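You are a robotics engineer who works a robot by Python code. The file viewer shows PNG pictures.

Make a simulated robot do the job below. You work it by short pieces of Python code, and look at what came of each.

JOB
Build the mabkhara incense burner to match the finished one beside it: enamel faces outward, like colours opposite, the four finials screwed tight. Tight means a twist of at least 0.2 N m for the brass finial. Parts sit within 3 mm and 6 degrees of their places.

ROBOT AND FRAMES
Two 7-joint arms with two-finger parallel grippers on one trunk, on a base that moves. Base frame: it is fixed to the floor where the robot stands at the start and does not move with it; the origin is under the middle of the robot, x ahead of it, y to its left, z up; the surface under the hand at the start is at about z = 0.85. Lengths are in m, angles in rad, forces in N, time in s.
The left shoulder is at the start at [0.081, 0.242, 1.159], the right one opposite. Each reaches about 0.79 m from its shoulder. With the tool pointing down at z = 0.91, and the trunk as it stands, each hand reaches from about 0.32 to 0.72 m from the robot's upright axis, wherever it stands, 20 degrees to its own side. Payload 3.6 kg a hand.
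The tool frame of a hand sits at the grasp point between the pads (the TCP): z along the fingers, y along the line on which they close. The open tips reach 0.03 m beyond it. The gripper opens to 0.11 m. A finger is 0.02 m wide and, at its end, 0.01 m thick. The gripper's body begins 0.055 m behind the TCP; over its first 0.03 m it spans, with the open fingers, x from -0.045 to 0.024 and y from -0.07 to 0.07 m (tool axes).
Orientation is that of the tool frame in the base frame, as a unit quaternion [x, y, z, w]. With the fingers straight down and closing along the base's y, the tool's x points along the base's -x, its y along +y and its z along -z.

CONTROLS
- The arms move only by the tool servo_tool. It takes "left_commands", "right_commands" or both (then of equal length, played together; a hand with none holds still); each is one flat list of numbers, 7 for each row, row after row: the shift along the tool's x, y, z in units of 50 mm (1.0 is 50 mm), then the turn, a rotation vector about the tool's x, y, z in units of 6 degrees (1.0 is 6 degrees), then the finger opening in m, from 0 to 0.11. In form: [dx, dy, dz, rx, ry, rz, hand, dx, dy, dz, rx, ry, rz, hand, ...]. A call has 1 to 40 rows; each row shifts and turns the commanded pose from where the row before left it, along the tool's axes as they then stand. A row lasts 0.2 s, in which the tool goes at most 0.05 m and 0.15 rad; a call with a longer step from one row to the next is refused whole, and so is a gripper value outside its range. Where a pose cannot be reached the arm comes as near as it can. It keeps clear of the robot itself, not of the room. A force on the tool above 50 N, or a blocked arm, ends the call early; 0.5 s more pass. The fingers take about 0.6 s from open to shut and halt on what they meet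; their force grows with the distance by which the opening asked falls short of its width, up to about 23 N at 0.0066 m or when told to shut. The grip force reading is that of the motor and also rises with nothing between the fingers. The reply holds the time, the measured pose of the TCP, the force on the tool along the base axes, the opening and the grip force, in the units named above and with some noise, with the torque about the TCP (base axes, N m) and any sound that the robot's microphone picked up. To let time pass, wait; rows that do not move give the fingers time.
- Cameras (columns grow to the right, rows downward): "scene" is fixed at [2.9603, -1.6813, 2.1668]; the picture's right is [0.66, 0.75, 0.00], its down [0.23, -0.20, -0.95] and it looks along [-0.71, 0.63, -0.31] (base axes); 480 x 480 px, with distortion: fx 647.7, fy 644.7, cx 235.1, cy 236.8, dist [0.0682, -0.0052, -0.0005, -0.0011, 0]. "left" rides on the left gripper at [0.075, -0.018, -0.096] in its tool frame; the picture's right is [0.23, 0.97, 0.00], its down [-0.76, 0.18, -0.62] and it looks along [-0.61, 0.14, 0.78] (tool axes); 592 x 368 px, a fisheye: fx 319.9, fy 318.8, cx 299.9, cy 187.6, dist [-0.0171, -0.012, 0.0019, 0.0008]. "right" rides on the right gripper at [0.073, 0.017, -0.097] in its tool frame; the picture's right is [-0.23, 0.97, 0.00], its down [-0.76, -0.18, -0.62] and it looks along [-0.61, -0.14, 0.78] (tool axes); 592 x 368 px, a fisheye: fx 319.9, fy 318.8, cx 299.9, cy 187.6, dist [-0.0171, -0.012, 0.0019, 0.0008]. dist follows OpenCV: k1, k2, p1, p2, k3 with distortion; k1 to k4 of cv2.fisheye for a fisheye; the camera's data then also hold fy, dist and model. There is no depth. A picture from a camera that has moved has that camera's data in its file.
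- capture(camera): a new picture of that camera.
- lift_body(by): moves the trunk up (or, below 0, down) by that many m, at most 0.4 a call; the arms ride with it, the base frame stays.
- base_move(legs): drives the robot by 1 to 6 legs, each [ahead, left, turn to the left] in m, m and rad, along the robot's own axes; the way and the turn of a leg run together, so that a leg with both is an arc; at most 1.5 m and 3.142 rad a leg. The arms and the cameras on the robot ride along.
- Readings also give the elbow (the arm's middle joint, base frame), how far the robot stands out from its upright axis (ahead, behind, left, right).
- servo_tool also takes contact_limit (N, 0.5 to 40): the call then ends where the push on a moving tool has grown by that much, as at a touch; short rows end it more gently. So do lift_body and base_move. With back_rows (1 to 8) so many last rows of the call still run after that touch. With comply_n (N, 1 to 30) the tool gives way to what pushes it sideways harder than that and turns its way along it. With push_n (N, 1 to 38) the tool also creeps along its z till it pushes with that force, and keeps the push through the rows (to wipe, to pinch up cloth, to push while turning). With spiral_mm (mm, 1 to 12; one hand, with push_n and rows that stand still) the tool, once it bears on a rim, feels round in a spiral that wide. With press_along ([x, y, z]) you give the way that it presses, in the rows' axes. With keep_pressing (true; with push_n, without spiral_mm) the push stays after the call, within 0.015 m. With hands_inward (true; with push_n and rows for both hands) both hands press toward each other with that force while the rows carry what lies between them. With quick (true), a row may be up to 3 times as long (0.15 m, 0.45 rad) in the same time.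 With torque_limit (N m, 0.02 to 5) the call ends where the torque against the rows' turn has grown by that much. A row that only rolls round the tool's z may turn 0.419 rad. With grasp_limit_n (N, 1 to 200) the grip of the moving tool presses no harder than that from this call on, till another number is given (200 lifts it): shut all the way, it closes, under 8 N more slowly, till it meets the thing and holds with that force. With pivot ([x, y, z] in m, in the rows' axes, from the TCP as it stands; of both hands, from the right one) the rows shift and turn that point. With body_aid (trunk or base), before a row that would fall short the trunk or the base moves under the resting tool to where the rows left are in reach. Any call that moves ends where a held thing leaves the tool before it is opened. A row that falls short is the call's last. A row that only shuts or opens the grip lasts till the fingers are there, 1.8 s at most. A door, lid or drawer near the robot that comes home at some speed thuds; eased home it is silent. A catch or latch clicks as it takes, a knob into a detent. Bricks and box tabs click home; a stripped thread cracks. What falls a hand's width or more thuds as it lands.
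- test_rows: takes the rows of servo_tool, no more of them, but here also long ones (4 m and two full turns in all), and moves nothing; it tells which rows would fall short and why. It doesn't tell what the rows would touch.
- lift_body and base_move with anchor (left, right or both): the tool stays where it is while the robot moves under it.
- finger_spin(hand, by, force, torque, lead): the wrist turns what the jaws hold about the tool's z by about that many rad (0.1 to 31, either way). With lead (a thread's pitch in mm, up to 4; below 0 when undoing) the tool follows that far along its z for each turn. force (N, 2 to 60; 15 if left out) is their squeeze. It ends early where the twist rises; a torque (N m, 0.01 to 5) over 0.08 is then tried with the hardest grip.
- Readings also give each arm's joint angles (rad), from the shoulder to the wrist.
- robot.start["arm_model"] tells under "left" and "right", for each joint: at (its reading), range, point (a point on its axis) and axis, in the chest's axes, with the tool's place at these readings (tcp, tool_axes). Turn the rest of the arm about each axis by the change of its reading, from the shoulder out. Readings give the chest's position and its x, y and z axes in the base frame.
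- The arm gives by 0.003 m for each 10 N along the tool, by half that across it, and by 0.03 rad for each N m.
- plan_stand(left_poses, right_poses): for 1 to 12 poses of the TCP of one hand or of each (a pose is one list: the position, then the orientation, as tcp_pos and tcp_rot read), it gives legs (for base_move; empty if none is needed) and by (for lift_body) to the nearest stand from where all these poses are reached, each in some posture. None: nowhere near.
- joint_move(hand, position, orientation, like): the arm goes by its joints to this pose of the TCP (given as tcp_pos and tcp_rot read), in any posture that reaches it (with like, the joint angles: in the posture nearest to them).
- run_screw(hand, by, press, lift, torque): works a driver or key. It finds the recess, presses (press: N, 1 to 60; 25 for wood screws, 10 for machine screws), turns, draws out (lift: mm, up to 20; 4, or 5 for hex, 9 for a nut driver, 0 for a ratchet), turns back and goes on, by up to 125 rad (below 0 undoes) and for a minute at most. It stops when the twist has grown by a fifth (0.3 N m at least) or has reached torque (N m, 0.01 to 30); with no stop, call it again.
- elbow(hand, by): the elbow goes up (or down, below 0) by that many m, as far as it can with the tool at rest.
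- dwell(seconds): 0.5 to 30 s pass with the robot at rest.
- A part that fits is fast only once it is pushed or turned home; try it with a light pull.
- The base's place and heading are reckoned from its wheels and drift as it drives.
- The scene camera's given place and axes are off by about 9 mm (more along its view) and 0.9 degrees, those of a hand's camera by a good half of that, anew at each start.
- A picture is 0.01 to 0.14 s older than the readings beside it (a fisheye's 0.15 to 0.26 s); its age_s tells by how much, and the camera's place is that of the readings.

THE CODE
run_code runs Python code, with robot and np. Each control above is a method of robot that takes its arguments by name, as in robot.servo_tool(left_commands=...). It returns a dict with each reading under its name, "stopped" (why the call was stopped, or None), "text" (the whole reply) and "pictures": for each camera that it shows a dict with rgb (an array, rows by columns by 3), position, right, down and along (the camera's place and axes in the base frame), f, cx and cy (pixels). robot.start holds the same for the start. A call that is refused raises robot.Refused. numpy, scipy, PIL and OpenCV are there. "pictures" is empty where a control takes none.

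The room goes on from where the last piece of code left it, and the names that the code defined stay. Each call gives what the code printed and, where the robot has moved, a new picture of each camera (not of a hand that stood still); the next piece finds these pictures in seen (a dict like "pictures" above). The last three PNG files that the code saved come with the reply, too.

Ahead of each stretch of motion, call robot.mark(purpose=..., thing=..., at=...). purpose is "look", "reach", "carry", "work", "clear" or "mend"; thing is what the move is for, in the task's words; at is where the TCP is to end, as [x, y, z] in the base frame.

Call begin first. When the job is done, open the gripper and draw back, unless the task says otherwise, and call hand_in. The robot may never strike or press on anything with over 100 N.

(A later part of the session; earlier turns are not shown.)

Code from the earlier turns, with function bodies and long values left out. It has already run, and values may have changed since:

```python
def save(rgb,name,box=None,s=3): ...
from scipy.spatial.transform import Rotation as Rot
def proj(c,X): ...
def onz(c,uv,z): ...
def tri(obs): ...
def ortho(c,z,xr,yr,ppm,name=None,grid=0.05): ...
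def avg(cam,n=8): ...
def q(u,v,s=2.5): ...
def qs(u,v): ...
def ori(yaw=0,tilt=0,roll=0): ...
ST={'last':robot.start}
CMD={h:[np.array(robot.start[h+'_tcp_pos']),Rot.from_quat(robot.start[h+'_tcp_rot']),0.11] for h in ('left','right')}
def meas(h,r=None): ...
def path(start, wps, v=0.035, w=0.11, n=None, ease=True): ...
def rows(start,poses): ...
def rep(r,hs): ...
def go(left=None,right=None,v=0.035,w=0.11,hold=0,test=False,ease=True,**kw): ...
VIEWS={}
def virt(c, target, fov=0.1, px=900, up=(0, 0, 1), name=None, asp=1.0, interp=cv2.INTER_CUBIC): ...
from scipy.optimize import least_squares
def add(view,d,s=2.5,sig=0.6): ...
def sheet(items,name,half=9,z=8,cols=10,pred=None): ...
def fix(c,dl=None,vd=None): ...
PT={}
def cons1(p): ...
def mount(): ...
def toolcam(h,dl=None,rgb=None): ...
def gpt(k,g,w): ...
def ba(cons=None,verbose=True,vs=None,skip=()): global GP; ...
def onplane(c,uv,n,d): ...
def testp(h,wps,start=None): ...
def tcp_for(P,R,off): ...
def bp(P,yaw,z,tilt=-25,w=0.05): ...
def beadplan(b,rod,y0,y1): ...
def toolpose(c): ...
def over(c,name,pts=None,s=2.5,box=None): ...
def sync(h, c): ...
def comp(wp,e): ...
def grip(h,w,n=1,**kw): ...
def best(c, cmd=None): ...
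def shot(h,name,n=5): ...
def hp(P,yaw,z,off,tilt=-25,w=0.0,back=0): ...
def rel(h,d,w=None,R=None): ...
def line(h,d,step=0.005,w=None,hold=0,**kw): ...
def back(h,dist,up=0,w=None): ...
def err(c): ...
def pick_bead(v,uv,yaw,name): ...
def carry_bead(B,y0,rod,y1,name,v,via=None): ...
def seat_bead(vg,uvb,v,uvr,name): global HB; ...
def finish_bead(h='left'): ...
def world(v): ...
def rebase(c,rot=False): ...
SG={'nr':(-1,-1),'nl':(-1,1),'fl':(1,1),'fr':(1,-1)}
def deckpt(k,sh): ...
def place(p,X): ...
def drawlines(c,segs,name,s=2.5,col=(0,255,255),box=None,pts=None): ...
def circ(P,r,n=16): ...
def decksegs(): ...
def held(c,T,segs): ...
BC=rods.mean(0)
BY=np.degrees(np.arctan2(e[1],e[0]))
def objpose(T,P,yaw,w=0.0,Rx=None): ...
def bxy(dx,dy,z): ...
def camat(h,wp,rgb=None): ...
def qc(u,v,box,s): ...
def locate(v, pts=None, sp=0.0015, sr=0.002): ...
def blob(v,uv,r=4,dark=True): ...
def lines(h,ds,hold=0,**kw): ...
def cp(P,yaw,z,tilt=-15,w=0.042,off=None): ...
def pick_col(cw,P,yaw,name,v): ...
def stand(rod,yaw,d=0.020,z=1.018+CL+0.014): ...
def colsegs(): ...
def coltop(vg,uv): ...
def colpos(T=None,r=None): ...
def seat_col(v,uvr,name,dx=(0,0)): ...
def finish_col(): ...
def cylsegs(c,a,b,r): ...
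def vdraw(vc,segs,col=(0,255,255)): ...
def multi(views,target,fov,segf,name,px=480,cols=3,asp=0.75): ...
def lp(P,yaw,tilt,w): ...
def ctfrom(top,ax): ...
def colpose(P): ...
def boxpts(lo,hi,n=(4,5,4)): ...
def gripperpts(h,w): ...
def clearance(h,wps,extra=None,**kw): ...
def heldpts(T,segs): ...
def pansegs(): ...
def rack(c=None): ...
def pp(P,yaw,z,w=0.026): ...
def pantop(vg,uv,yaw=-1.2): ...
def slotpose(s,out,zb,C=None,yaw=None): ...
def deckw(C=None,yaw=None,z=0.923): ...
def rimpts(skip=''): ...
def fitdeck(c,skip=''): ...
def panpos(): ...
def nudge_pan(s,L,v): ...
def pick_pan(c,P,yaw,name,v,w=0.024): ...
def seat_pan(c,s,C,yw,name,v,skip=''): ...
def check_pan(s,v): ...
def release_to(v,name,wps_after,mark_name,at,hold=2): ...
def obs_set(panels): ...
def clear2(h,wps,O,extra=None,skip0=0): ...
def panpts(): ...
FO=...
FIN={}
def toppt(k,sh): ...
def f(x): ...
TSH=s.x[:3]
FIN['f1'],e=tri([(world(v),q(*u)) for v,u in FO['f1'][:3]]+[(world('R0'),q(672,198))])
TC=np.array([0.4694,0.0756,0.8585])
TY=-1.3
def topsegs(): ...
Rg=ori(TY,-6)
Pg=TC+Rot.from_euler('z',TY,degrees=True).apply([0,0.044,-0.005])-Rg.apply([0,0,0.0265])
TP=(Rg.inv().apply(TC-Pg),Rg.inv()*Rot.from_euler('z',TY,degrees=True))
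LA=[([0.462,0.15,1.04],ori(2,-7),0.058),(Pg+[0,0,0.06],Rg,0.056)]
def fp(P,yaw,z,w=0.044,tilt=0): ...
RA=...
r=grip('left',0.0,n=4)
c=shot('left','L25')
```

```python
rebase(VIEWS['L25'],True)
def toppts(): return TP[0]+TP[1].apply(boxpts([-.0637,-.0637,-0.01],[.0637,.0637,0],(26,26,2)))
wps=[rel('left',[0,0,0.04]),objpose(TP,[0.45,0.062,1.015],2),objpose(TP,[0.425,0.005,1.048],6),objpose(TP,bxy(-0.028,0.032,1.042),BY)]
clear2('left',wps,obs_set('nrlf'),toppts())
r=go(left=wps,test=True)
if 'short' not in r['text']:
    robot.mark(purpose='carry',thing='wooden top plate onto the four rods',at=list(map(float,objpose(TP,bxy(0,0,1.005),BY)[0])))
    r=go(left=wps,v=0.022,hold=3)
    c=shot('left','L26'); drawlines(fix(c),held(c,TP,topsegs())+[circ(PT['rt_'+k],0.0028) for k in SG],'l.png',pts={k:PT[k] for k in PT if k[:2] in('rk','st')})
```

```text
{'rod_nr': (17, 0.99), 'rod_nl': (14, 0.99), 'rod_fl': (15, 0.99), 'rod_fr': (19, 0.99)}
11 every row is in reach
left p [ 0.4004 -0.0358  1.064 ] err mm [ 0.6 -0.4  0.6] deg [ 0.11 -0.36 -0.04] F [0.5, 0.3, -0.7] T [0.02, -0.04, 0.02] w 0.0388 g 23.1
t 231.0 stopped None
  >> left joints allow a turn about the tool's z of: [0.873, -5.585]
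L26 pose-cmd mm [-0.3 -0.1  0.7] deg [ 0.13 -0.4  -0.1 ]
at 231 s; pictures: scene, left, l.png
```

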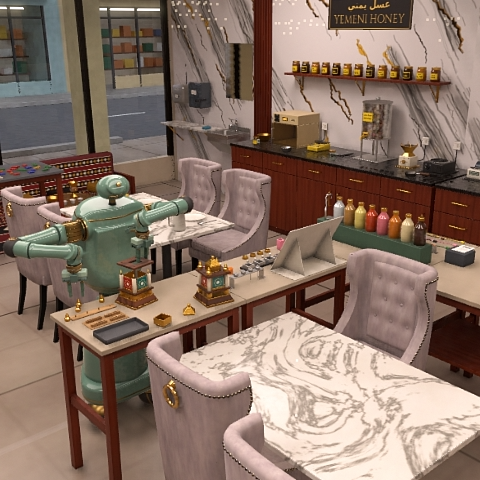

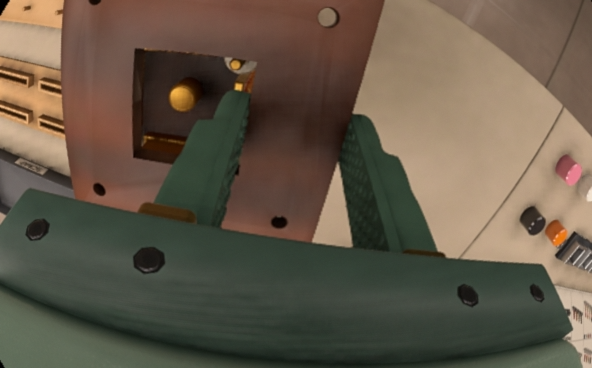

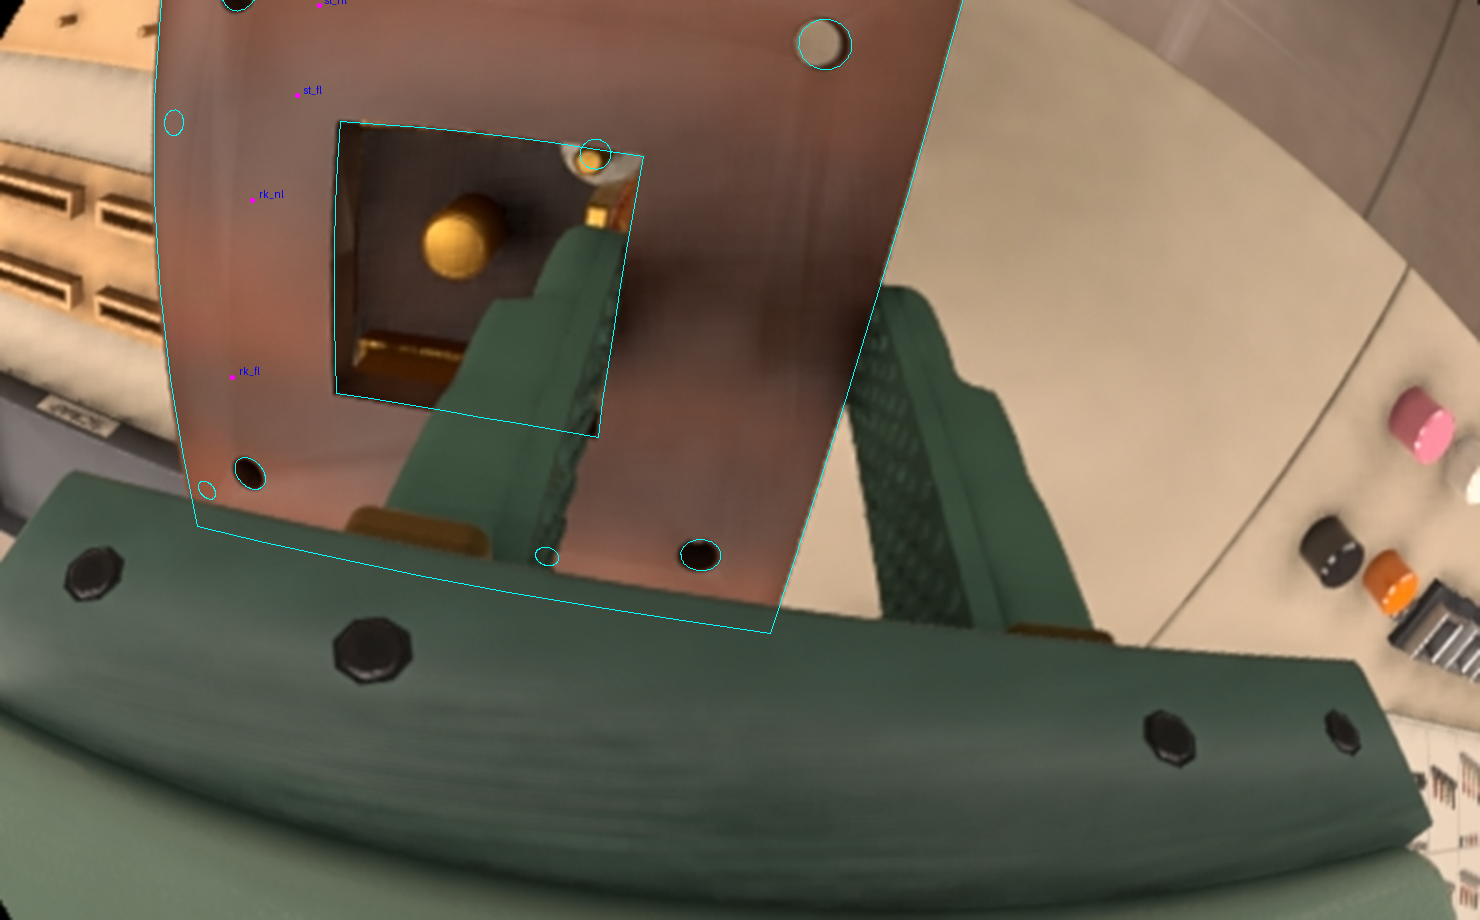

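```python
c=VIEWS['L26']
hs={'h_nl':blob('L26',q(822,43),14,dark=False) if False else q(822.5,43),'h_fl':blob('L26',q(699,554),10),'h_fr':blob('L26',q(248,473),8),'i_nr':q(338,120),'i_fr':q(335,394),'i_nl':q(641,155)}
tc=toolcam('left')
def f(x): return np.r_[(proj(tc,TP[0]+x[:3]+(Rot.from_rotvec(x[3:])*TP[1]).apply(np.array([toppt(k,TSH) for k in hs])))-np.array(list(hs.values()))).ravel()/0.4,x[3:5]/0.004]
s=least_squares(f,np.zeros(6),x_scale=0.001); print(s.x[:3]*1e3,np.degrees(s.x[3:]),np.round(s.fun,1))
TP=(TP[0]+s.x[:3],Rot.from_rotvec(s.x[3:])*TP[1])
add('L26',dict(rt_nl=(589,160)),sig=0.3); PT['dk']=np.r_[BC[:2],0.941]; add('L26',dict(dk=(456,246)),sig=1.5)
cw=locate('L26'); Pd=cw['P']+cw['R'].apply(TP[0]); print(Pd,np.degrees((cw['R']*TP[1]).as_rotvec()))
rebase(cw,True)
r=go(left=[objpose(TP,[BC[0],BC[1],1.0315],BY)],v=0.015,hold=3)
c=shot('left','L27'); drawlines(fix(c),held(c,TP,topsegs())+[circ(PT['rt_'+k],0.0028) for k in SG],'l.png',pts={'dk':PT['dk']})
drawlines(fix(c),held(c,TP,topsegs()+[circ(toppt('h_nl',TSH)-[0,0,0.01],0.0038)])+[circ(PT['rt_'+k],0.0028) for k in SG],'r.png',s=16,box=(309*16,0,349*16,40*16))
```

```text
[ 0.1342 -0.4435 -0.0899] [ 0.0014 -0.0849  0.0242] [ 0.2  0.1  1.1 -0.1 -0.2  0.2 -0.   0.7 -0.7 -1.5 -0.4  0.5  0.  -0.4]
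L26 [-1.14  0.72 -0.54] [ 0.01  0.04 -0.01] {'rt_nl': (0.0, 0.0), 'dk': (-0.2, -1.6)}
[ 0.4019 -0.0792  1.0422] [ 0.1144 -0.4603  8.0599]
left p [ 0.4325 -0.064   1.0517] err mm [ 0.3 -1.3 -1.1] deg [-0.14 -0.12 -0.17] F [0.1, 0.4, -0.8] T [-0.03, -0.02, 0.01] w 0.0388 g 22.5
t 232.6 stopped None
  >> left joints allow a turn about the tool's z of: [0.698, -5.585]
L27 pose-cmd mm [ 0.8 -0.4 -0.6] deg [-0.1  -0.16 -0.19]
at 233 s; pictures: scene, left, l.png, r.png
```

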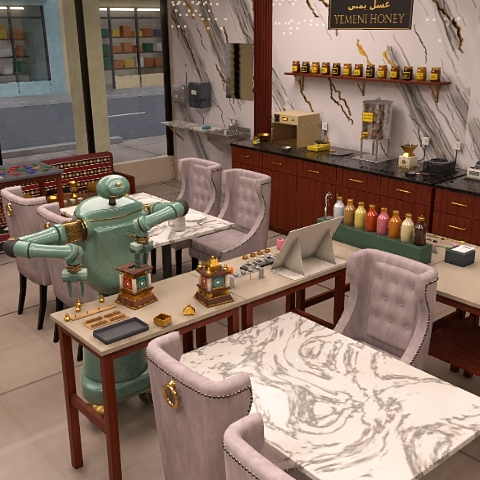

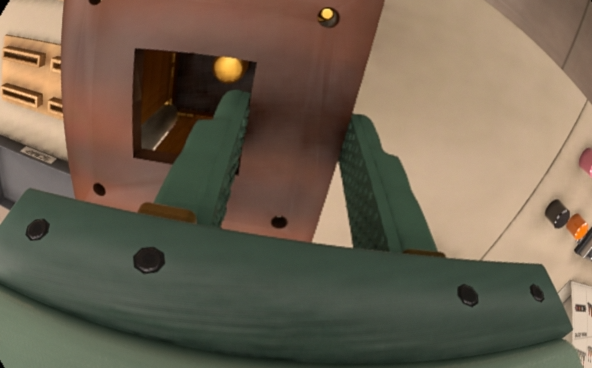

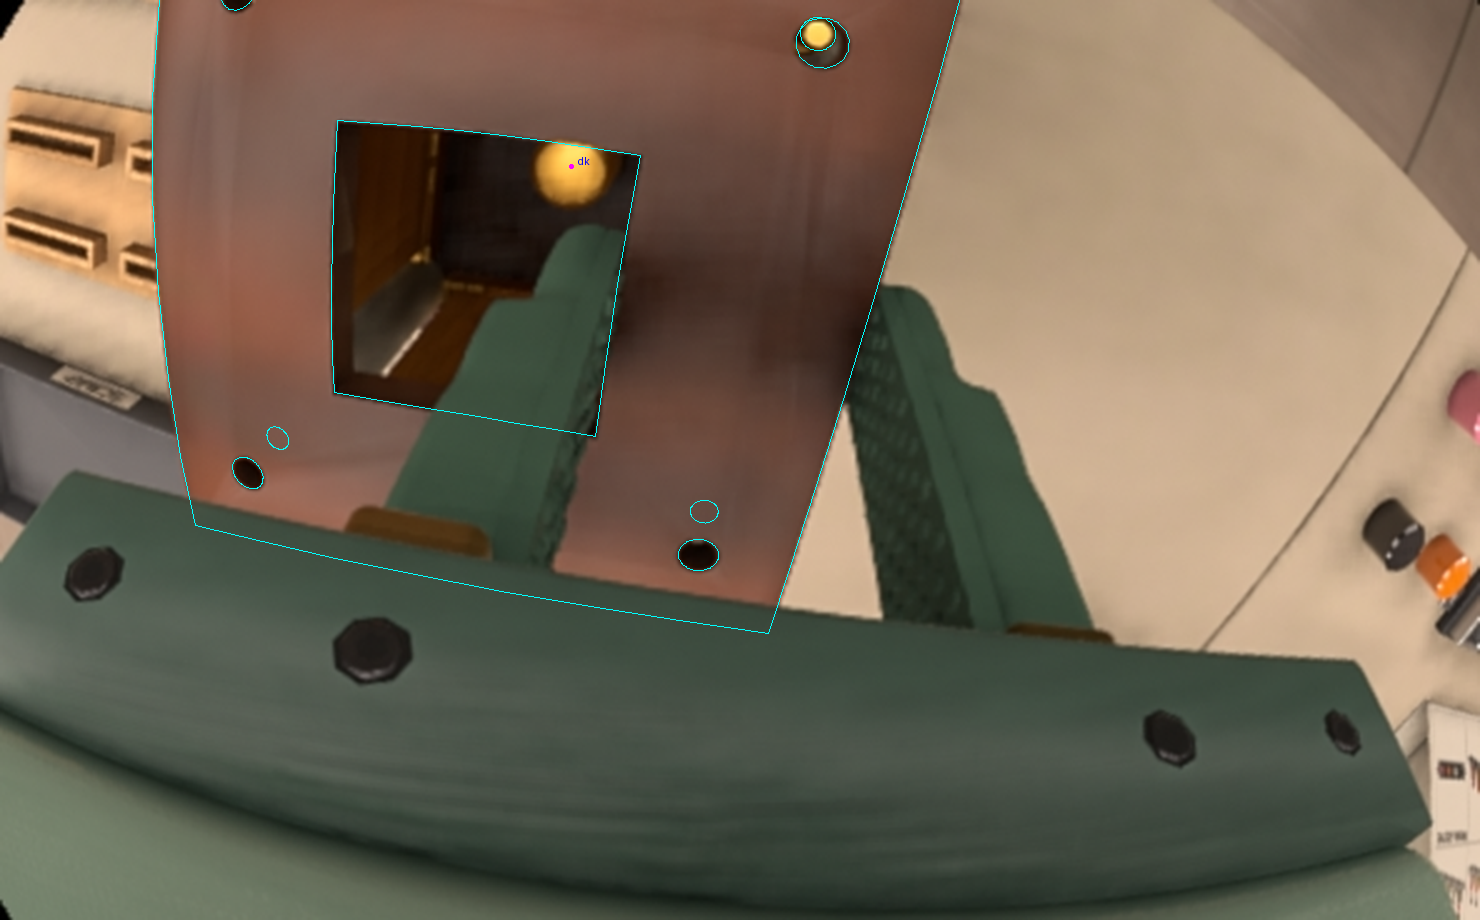

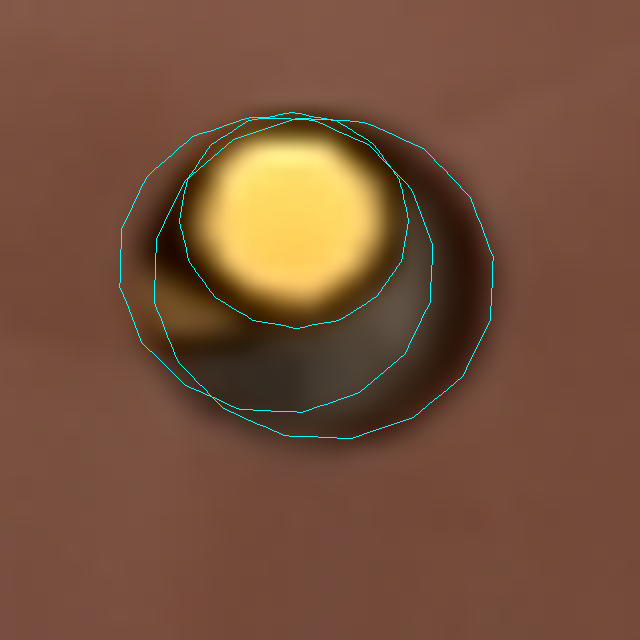

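```python
rebase(VIEWS['L27'],True)
def poses(h,ps,hold=0,**kw):
    ps=list(ps)+[ps[-1]]*hold
    r=robot.servo_tool(**{h+'_commands':rows(CMD[h],ps)},**kw); ST['last']=r; CMD[h]=list(ps[-1]); rep(r,[h])
    if r['stopped']: CMD[h][0]=meas(h,r)[0]
    return r
zs=[1.0305,1.030,1.028,1.026,1.023,1.020,1.016,1.012,1.008,1.005,1.002]
r=poses('left',[objpose(TP,[BC[0],BC[1],z],8.25) for z in zs],hold=2,contact_limit=4.5)
c=shot('left','L28'); print(c['P']+c['R'].apply(TP[0])); drawlines(fix(c),held(c,TP,topsegs())+[circ(PT['rt_'+k],0.0028) for k in SG],'l.png',pts={'dk':PT['dk']})
```

```text
left p [ 0.433  -0.0622  1.0313] err mm [0.9 0.5 8. ] deg [-0.37  0.21  0.24] F [0.3, -0.9, -0.5] T [0.06, -0.03, 0.0] w 0.0388 g 23.0
t 235.2 stopped stopped in row 11 (left hand): the force on the tool changed by as much as was asked; the commanded pose now lies on the row's line, as far along as the tool got
  >> left joints allow a turn about the tool's z of: [0.873, -5.585] | stopped in row 11 (left hand): the force on the tool changed by as much as was asked; the commanded pose now lies on the row's line, as far along as the tool got
L28 pose-cmd mm [-0.4  0.3  0. ] deg [-0.38  0.11  0.2 ]
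[ 0.4362 -0.1065  1.0103]
at 235 s; pictures: scene, left, l.png
```

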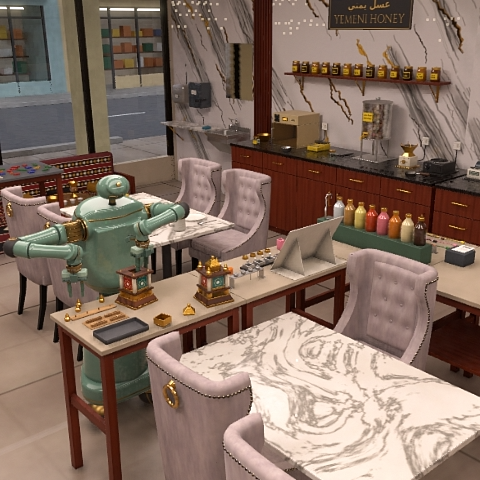

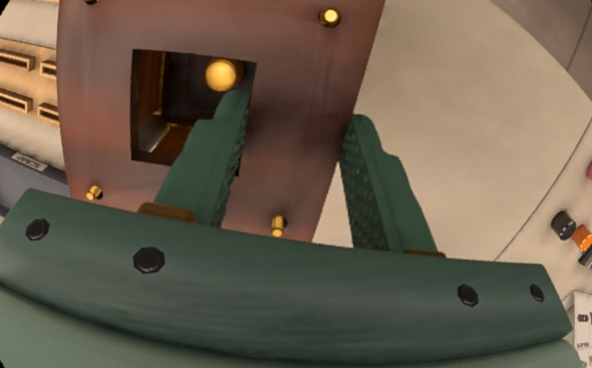

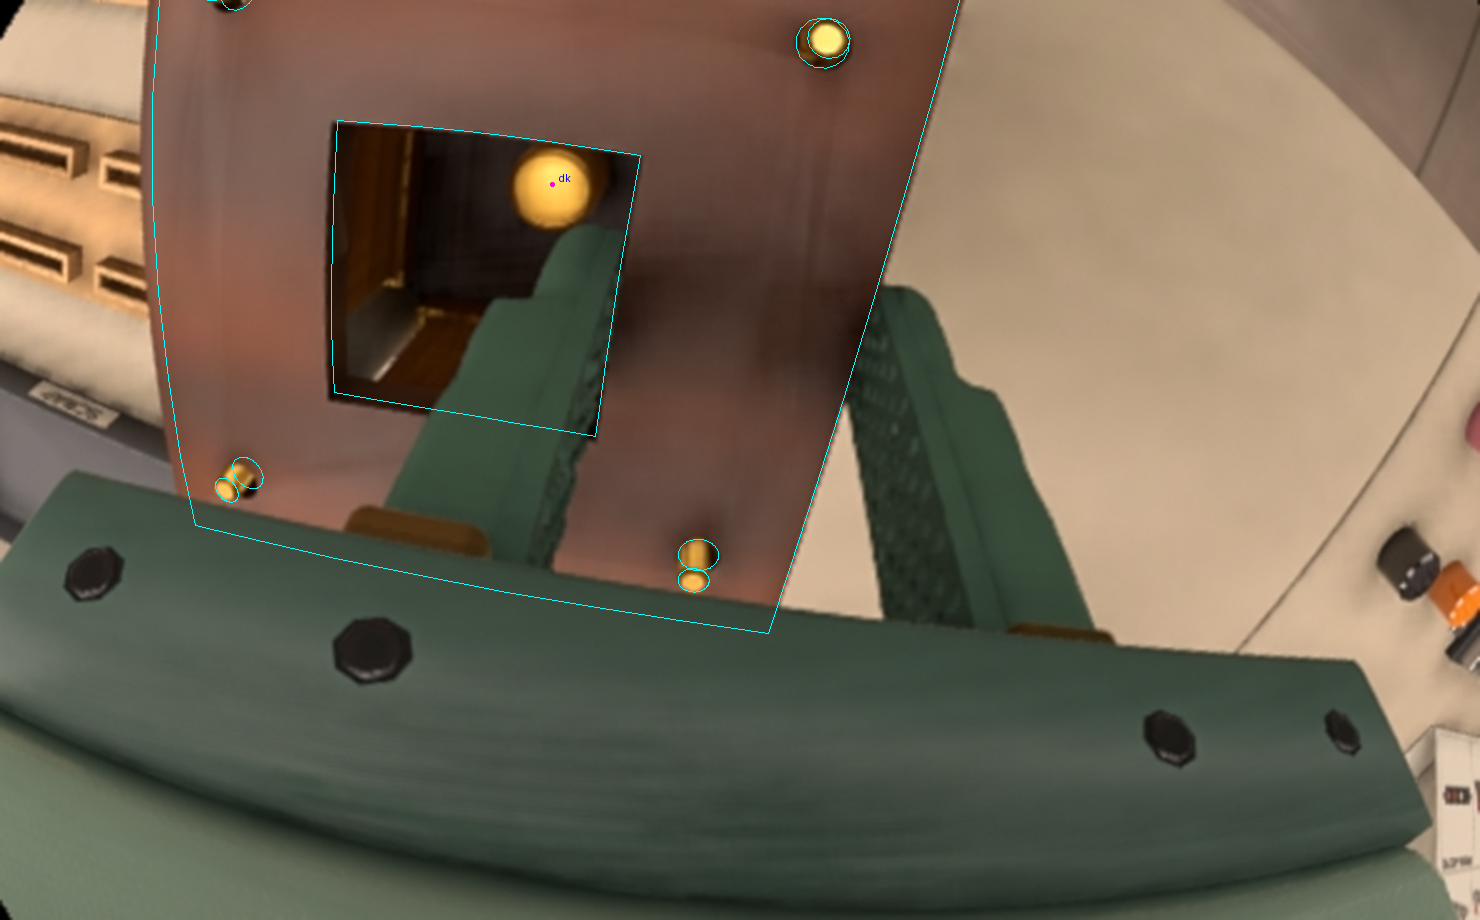

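```python
r=lines('left',[[-0.0002,-0.0008,0],[0,0,-0.002],[0,0,-0.002],[0,0,-0.002],[0,0,-0.0015]],contact_limit=6,hold=3)
c=shot('left','L29'); print(c['P']+c['R'].apply(TP[0])); drawlines(fix(c),held(c,TP,topsegs())+[circ(PT['rt_'+k],0.0028) for k in SG],'l.png',pts={'dk':PT['dk']})
```

```text
left p [ 0.4327 -0.0623  1.0267] err mm [-0.1  0.7  2.9] deg [0.07 0.47 0.22] F [0.3, -0.4, 3.1] T [0.08, -0.05, -0.02] w 0.0388 g 23.1
t 237.0 stopped None
  >> left joints allow a turn about the tool's z of: [0.873, -5.585]
L29 pose-cmd mm [0.1 0.6 3.2] deg [0.08 0.49 0.19]
[ 0.4364 -0.1068  1.0057]
at 237 s; pictures: scene, left, l.png
```

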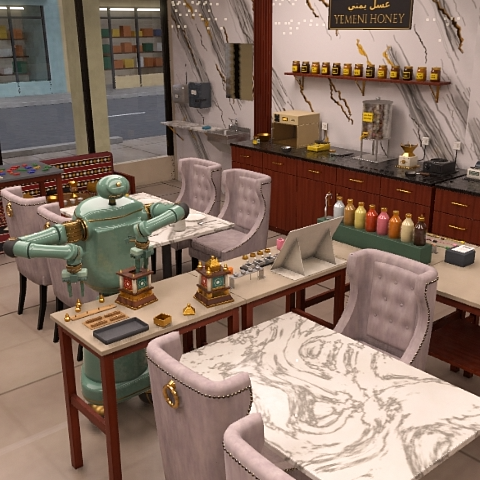

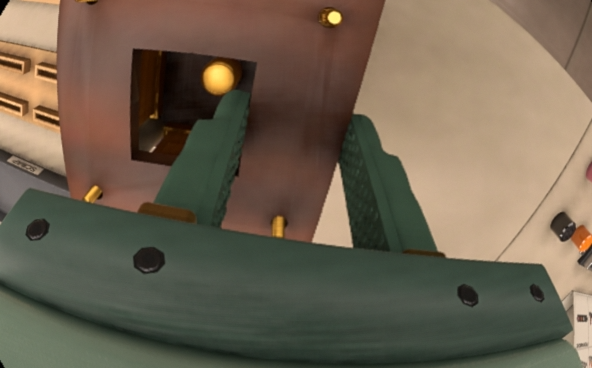

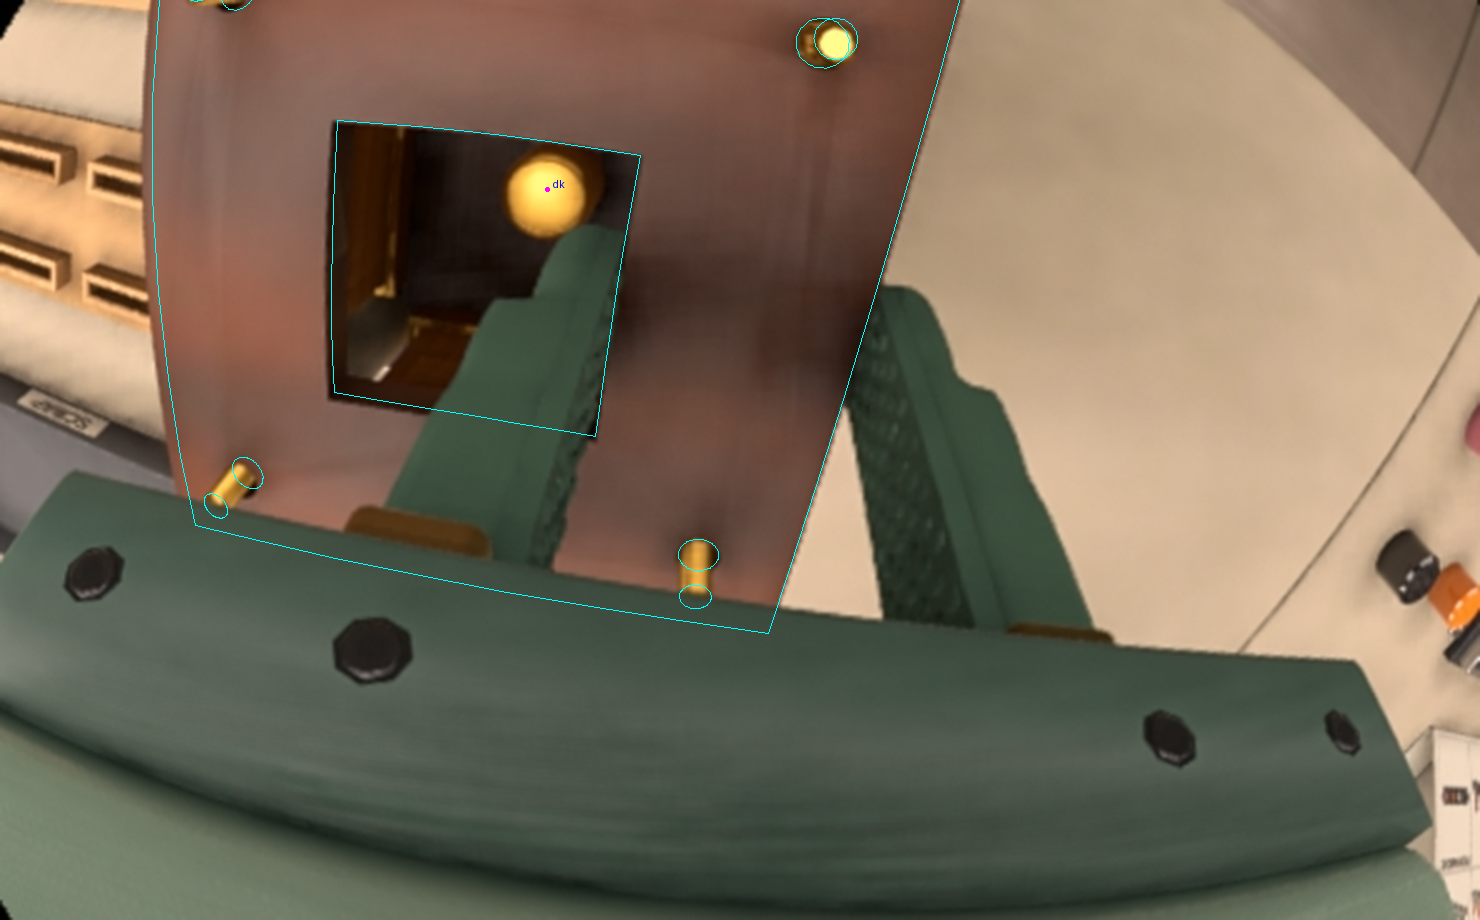

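```python
robot.mark(purpose='clear',thing='wooden top plate',at=[0.47,0.15,1.10])
r=grip('left',0.054)
rebase(VIEWS['L29'],True); CMD['left'][2]=0.054
c=VIEWS['R34']; F=onz(fix(c),q(740,272),0.8907); print(F); rebase(c); CMD['right'][1]=c['R']
LA=[rel('left',[0,0,0.045]),([0.445,0.02,1.10],ori(12,-3),0.056),([0.47,0.14,1.10],ori(15,0),0.06)]
FZ=0.8835
robot.mark(purpose='reach',thing='first brass finial',at=[float(F[0]),float(F[1]),FZ])
r=go(left=LA,right=[fp(F,-35,FZ,0.04)],v=0.03)
r=grip('right',0.0,n=4)
FH=0.042
def finsegs(): return [circ([0,0,0],0.0125,24),circ([0,0,0.015],0.0125,24),circ([0,0,0.026],0.009,24),circ([0,0,FH],0.0012,8)]
FT=(np.array([0,0,FZ-0.8487]),ori(0,0).inv())
c=shot('right','R35'); drawlines(fix(c),held(c,FT,finsegs()),'r.png',s=7,box=(240*7,90*7,360*7,240*7))
c=shot('left','L30'); drawlines(fix(c),[Rot.from_euler('z',BY,degrees=True).apply(np.array(s))+[BC[0],BC[1],1.005] for s in topsegs()],'l.png')
```

```text
left p [ 0.4323 -0.0637  1.0247] err mm [-0.5 -0.7  0.9] deg [0.07 0.58 0.33] F [0.2, -0.8, 0.4] T [-0.03, 0.01, 0.0] w 0.0538 g 0.0
t 237.6 stopped None
  >> left joints allow a turn about the tool's z of: [0.873, -5.585]
[ 0.3454 -0.3756  0.8907]
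left p [0.4695 0.1402 1.0969] err mm [-0.5  0.2 -3.1] deg [-0.33 -0.16 -0.18] F [0.1, -0.8, -0.1] T [-0.02, 0.0, 0.0] w 0.06 g 0.1
right p [ 0.3453 -0.3751  0.8833] err mm [-0.1  0.5 -0.2] deg [-0.04  0.25 -0.28] F [-0.3, 0.5, -0.1] T [0.0, -0.02, 0.03] w 0.0404 g 0.1
t 240.1 stopped None
  >> left joints allow a turn about the tool's z of: [0.698, -5.76] | right joints allow a turn about the tool's z of: [5.236, -0.698]
right p [ 0.3458 -0.3753  0.8836] err mm [0.4 0.3 0.1] deg [-0.04  0.25 -0.28] F [0.0, 0.3, 0.2] T [0.0, 0.01, -0.02] w 0.025 g 23.0
t 241.2 stopped None
  >> right joints allow a turn about the tool's z of: [5.236, -0.698]
R35 pose-cmd mm [ 0.8  0.4 -0. ] deg [-0.01  0.21 -0.35]
L30 pose-cmd mm [-2.6 -0.5 -1.4] deg [-0.19 -0.13 -0.09]
at 241 s; pictures: scene, right, left, r.png, l.png
```

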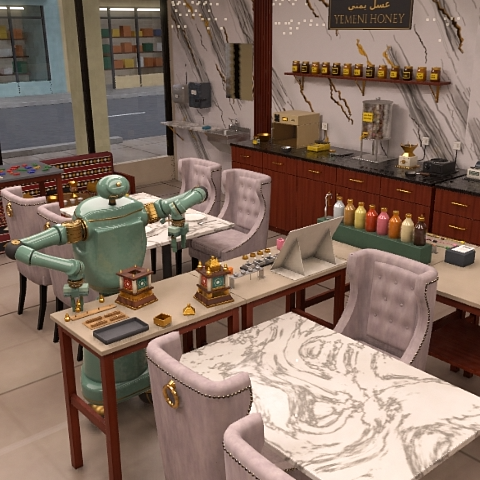

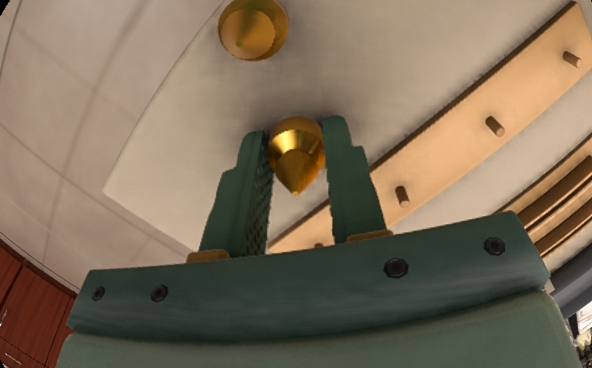

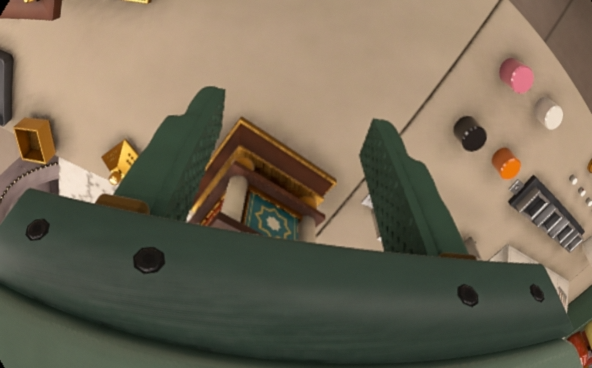

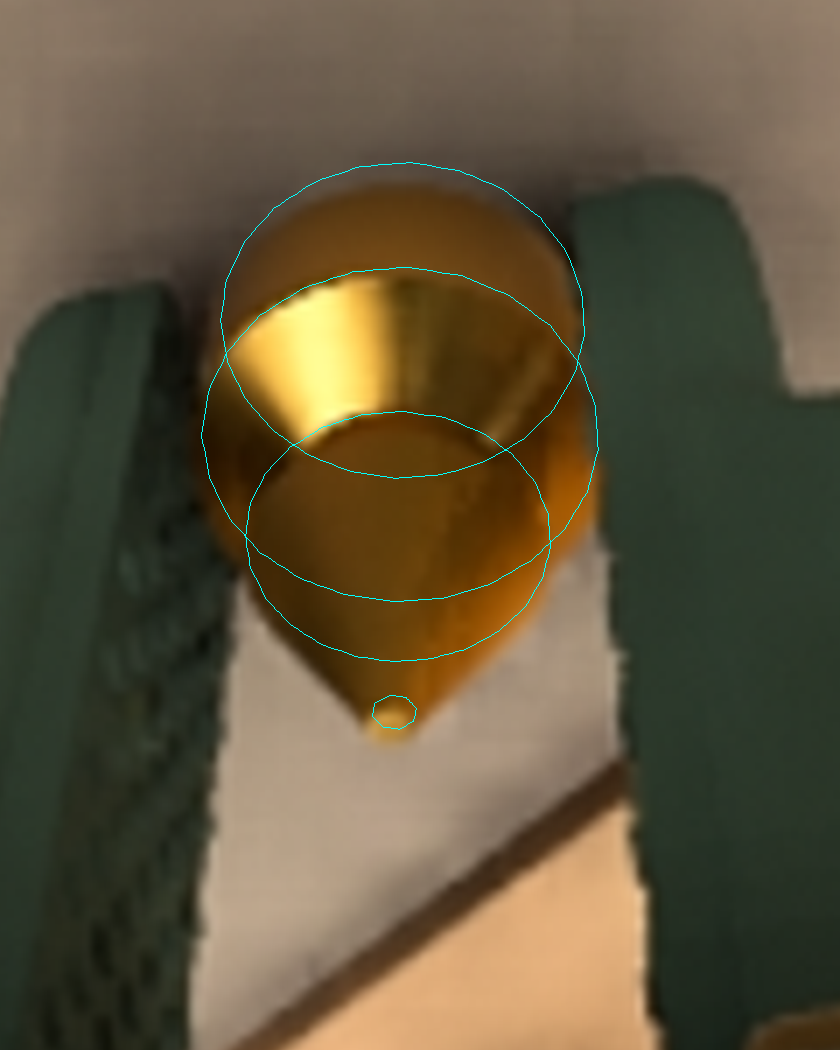

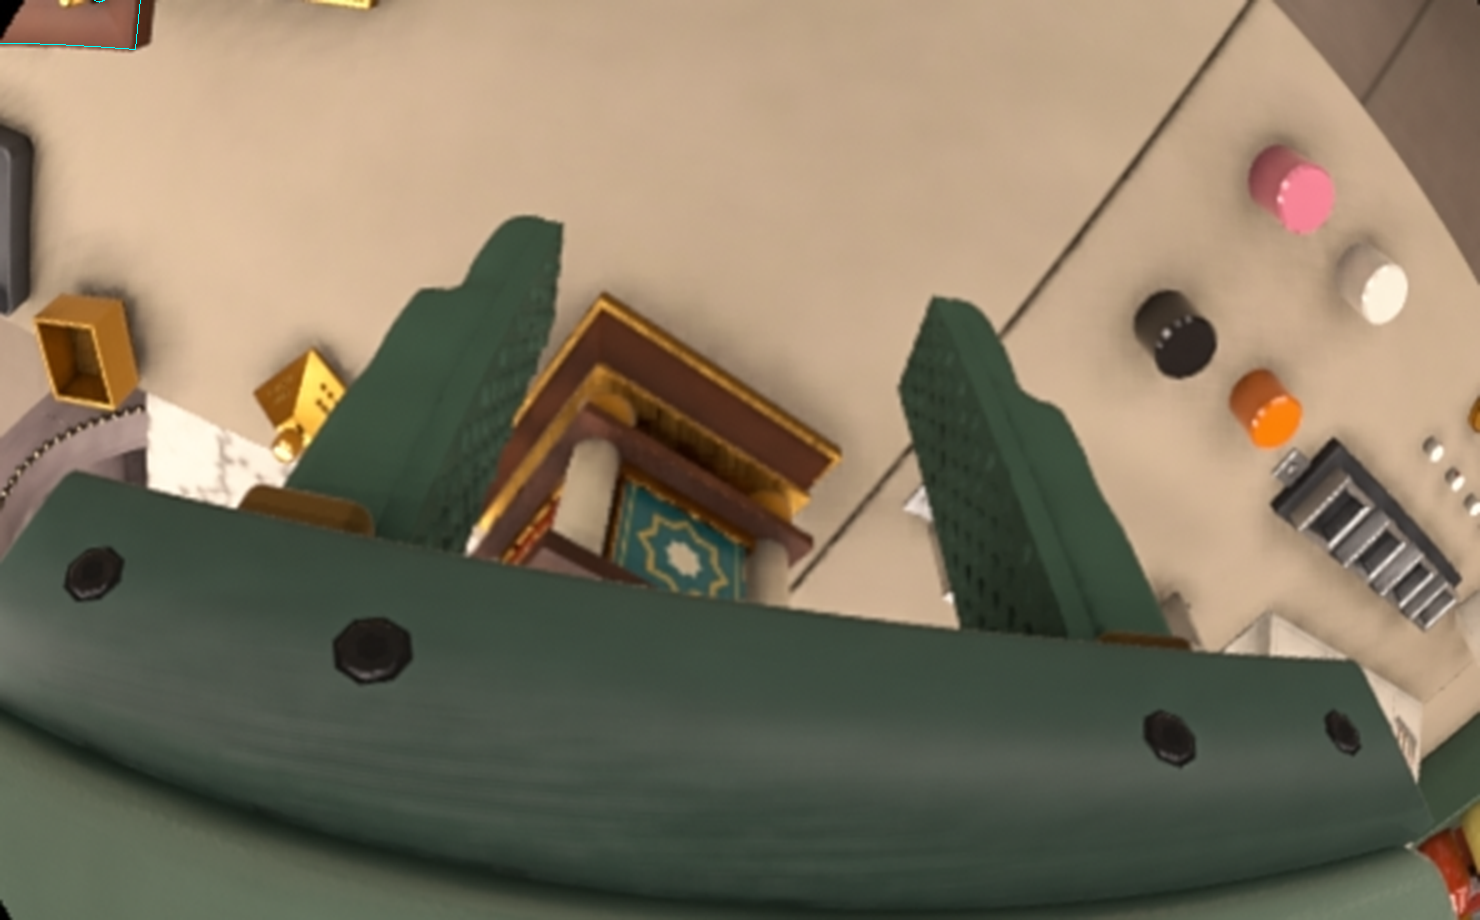

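```python
FT=(np.array([-0.0005,0,FZ-0.8487]),ori(0,0).inv())
def finpose(P,zb,yaw,off=0.0,w=0.0):
    return objpose(FT,[P[0]+off*np.cos(np.radians(yaw)),P[1]+off*np.sin(np.radians(yaw)),zb],yaw,w)
def topw(z=1.005): return [Rot.from_euler('z',BY,degrees=True).apply(np.array(s))+[BC[0],BC[1],z] for s in topsegs()]
rebase(VIEWS['R35']); CMD['right'][1]=Rot.concatenate([CMD['right'][1],VIEWS['R35']['R']]).mean()
wps=[rel('right',[0.003,0.003,0.055]),finpose([0.385,-0.27],1.02,-22),finpose(PT['rt_nr'],1.032,-12,0.022)]
r=go(right=wps,test=True)
if 'short' not in r['text']:
    robot.mark(purpose='carry',thing='first brass finial onto the near right rod',at=list(map(float,finpose(PT['rt_nr'],1.017,-12)[0])))
    r=go(right=wps,v=0.03,hold=3)
    c=shot('right','R36'); drawlines(fix(c),topw()+[circ(PT['rt_'+k],0.0028) for k in SG],'l.png')
    drawlines(fix(c),held(c,FT,finsegs())+[circ(PT['rt_'+k],0.0028) for k in SG],'r.png',s=7,box=(240*7,50*7,360*7,210*7))
```

```text
11 every row is in reach
right p [ 0.4152 -0.1634  1.067 ] err mm [-2.1  0.2  0.2] deg [-0.13 -0.1   0.29] F [-0.3, -1.3, -0.4] T [-0.05, -0.03, 0.0] w 0.025 g 23.1
t 244.3 stopped None
  >> right joints allow a turn about the tool's z of: [5.76, -0.698]
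R36 pose-cmd mm [-1.9  0.5  0.7] deg [-0.15 -0.1   0.27]
at 244 s; pictures: scene, right, l.png, r.png
```

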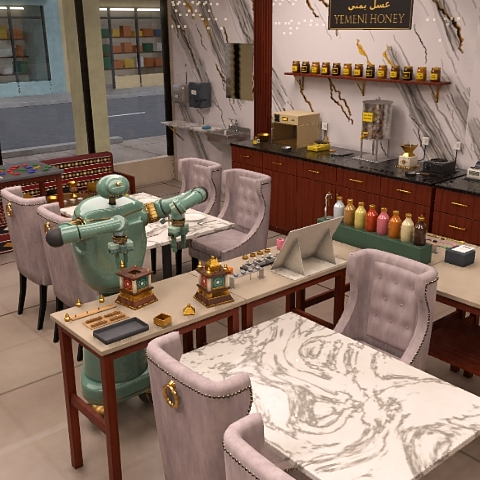

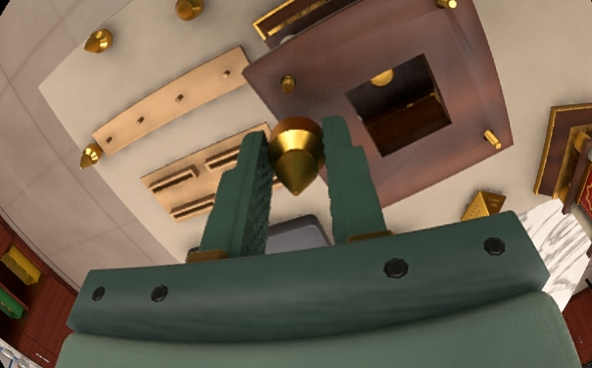

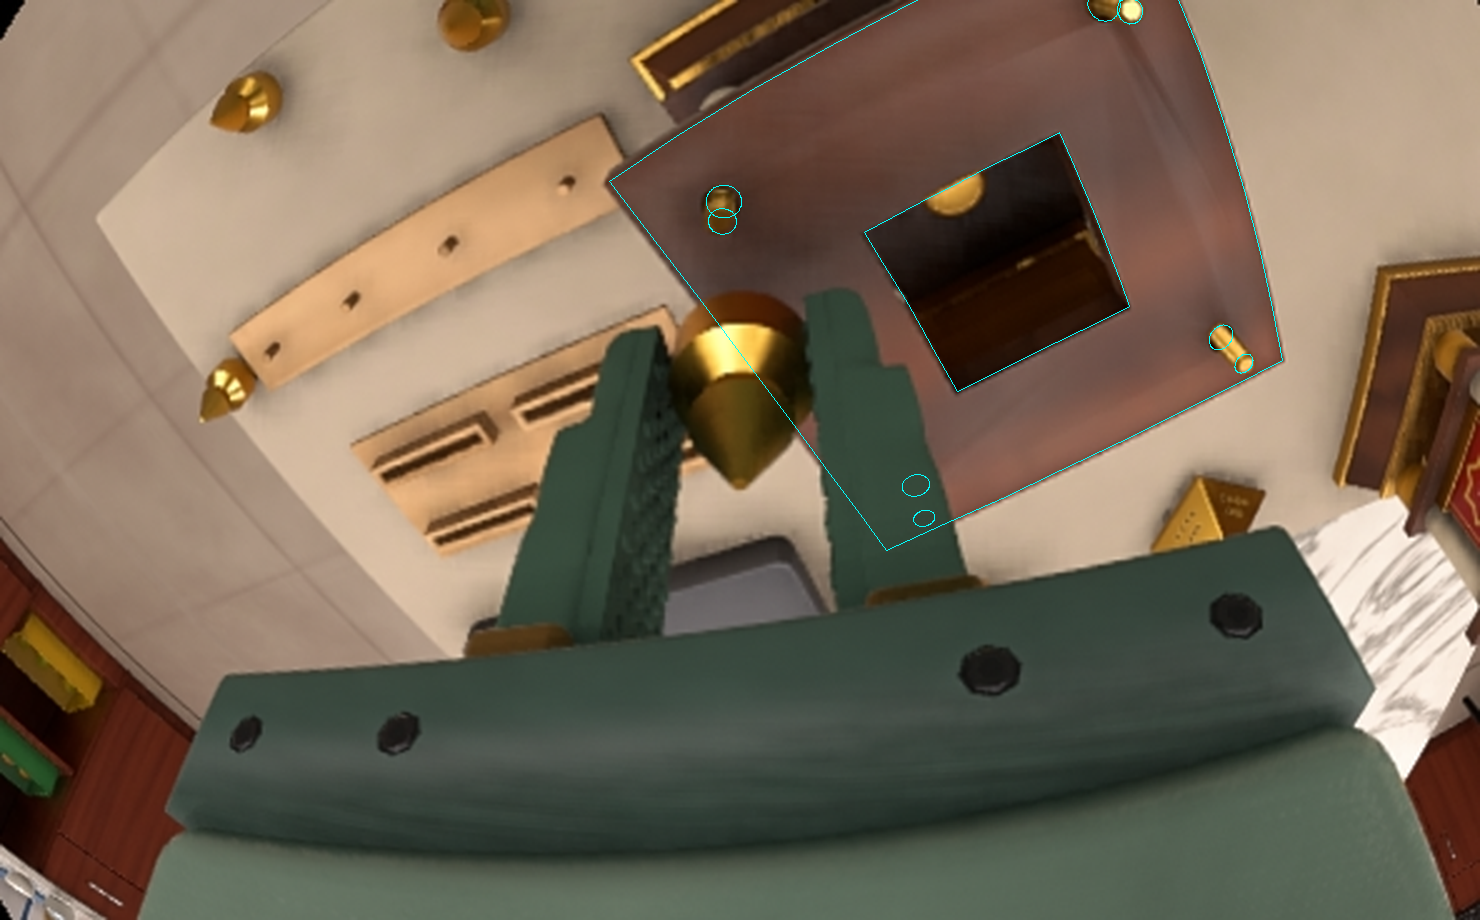

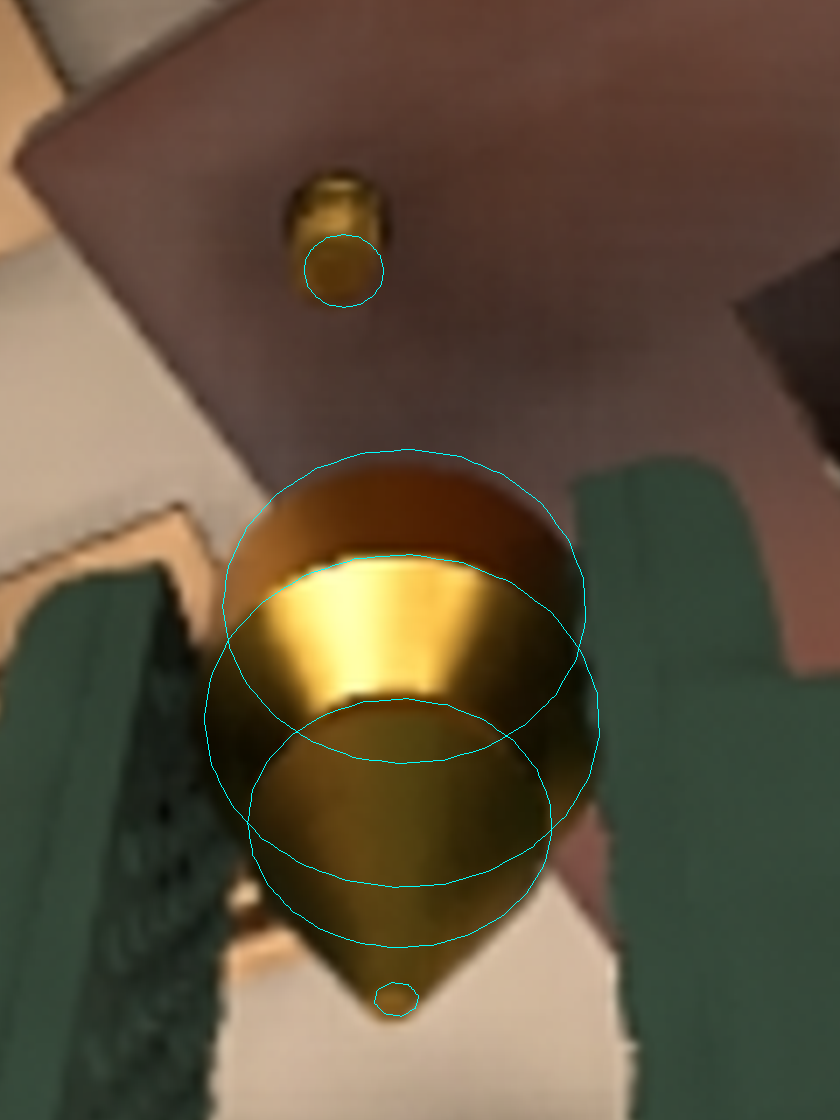

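```python
c=VIEWS['R36']; cf=fix(c); cf['P']=c['P']; cf['R']=c['R']
uv=qc(336,269,(240,50),7)
print(uv, onz(cf,uv,1.018), PT['rt_nr'], c['P'])
segs=held(cf,FT,finsegs())+[circ(PT['rt_'+k],0.003,12) for k in SG]
drawlines(cf,segs,'a.png',s=2.5)
save(c['rgb'],'b.png',box=(240,50,400,200),s=7)
print(ST['last']['text'])
```

```text
[287.5714  88.    ] [ 0.3959 -0.1595  1.018 ] [ 0.3962 -0.1591  1.018 ] [ 0.4154 -0.1631  1.0675]
t: 244.3
left_tcp_pos: [0.4681, 0.139, 1.099]
left_tcp_rot: [-0.129, 0.992, -0.003, 0.001]
left_contact_force: [-0.1, -0.2, 0.6]
left_mean force: [-0.1, 0.05, 0.11]
left_ft_torque: [-0.01, 0.04, 0.0]
left_gripper_width: 0.06
left_gripper_force: 0.0
left_joint angles: [2.234, 0.593, -1.798, 1.799, -1.756, 1.861, -2.32]
left_elbow: [0.3235, 0.392, 1.2851]
right_tcp_pos: [0.4152, -0.1634, 1.067]
right_tcp_rot: [0.102, 0.995, -0.001, 0.001]
right_contact_force: [-0.3, -1.3, -0.4]
right_mean force: [-0.18, 0.05, -1.24]
right_ft_torque: [-0.05, -0.03, 0.0]
right_gripper_width: 0.025
right_gripper_force: 23.1
right_joint angles: [2.032, 0.754, -1.583, 2.072, -1.962, 2.002, -2.274]
right_elbow: [0.3173, -0.4354, 1.2345]
right joints allow a turn about the tool's z of: [5.76, -0.698]
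trunk travel left (down, up): [-0.276, 0.487]
robot x, y, heading: [-0.0022, 0.0008, -0.003]
stands out: [0.524, 0.279, 0.46, 0.495]
chest position: [0.0615, -0.0002, 1.1638]
chest axes: [[0.9856, 0.0, -0.1691], [0.0, 1.0, 0.0], [0.1691, 0.0, 0.9856]]
at 244 s; pictures: a.png, b.png
```

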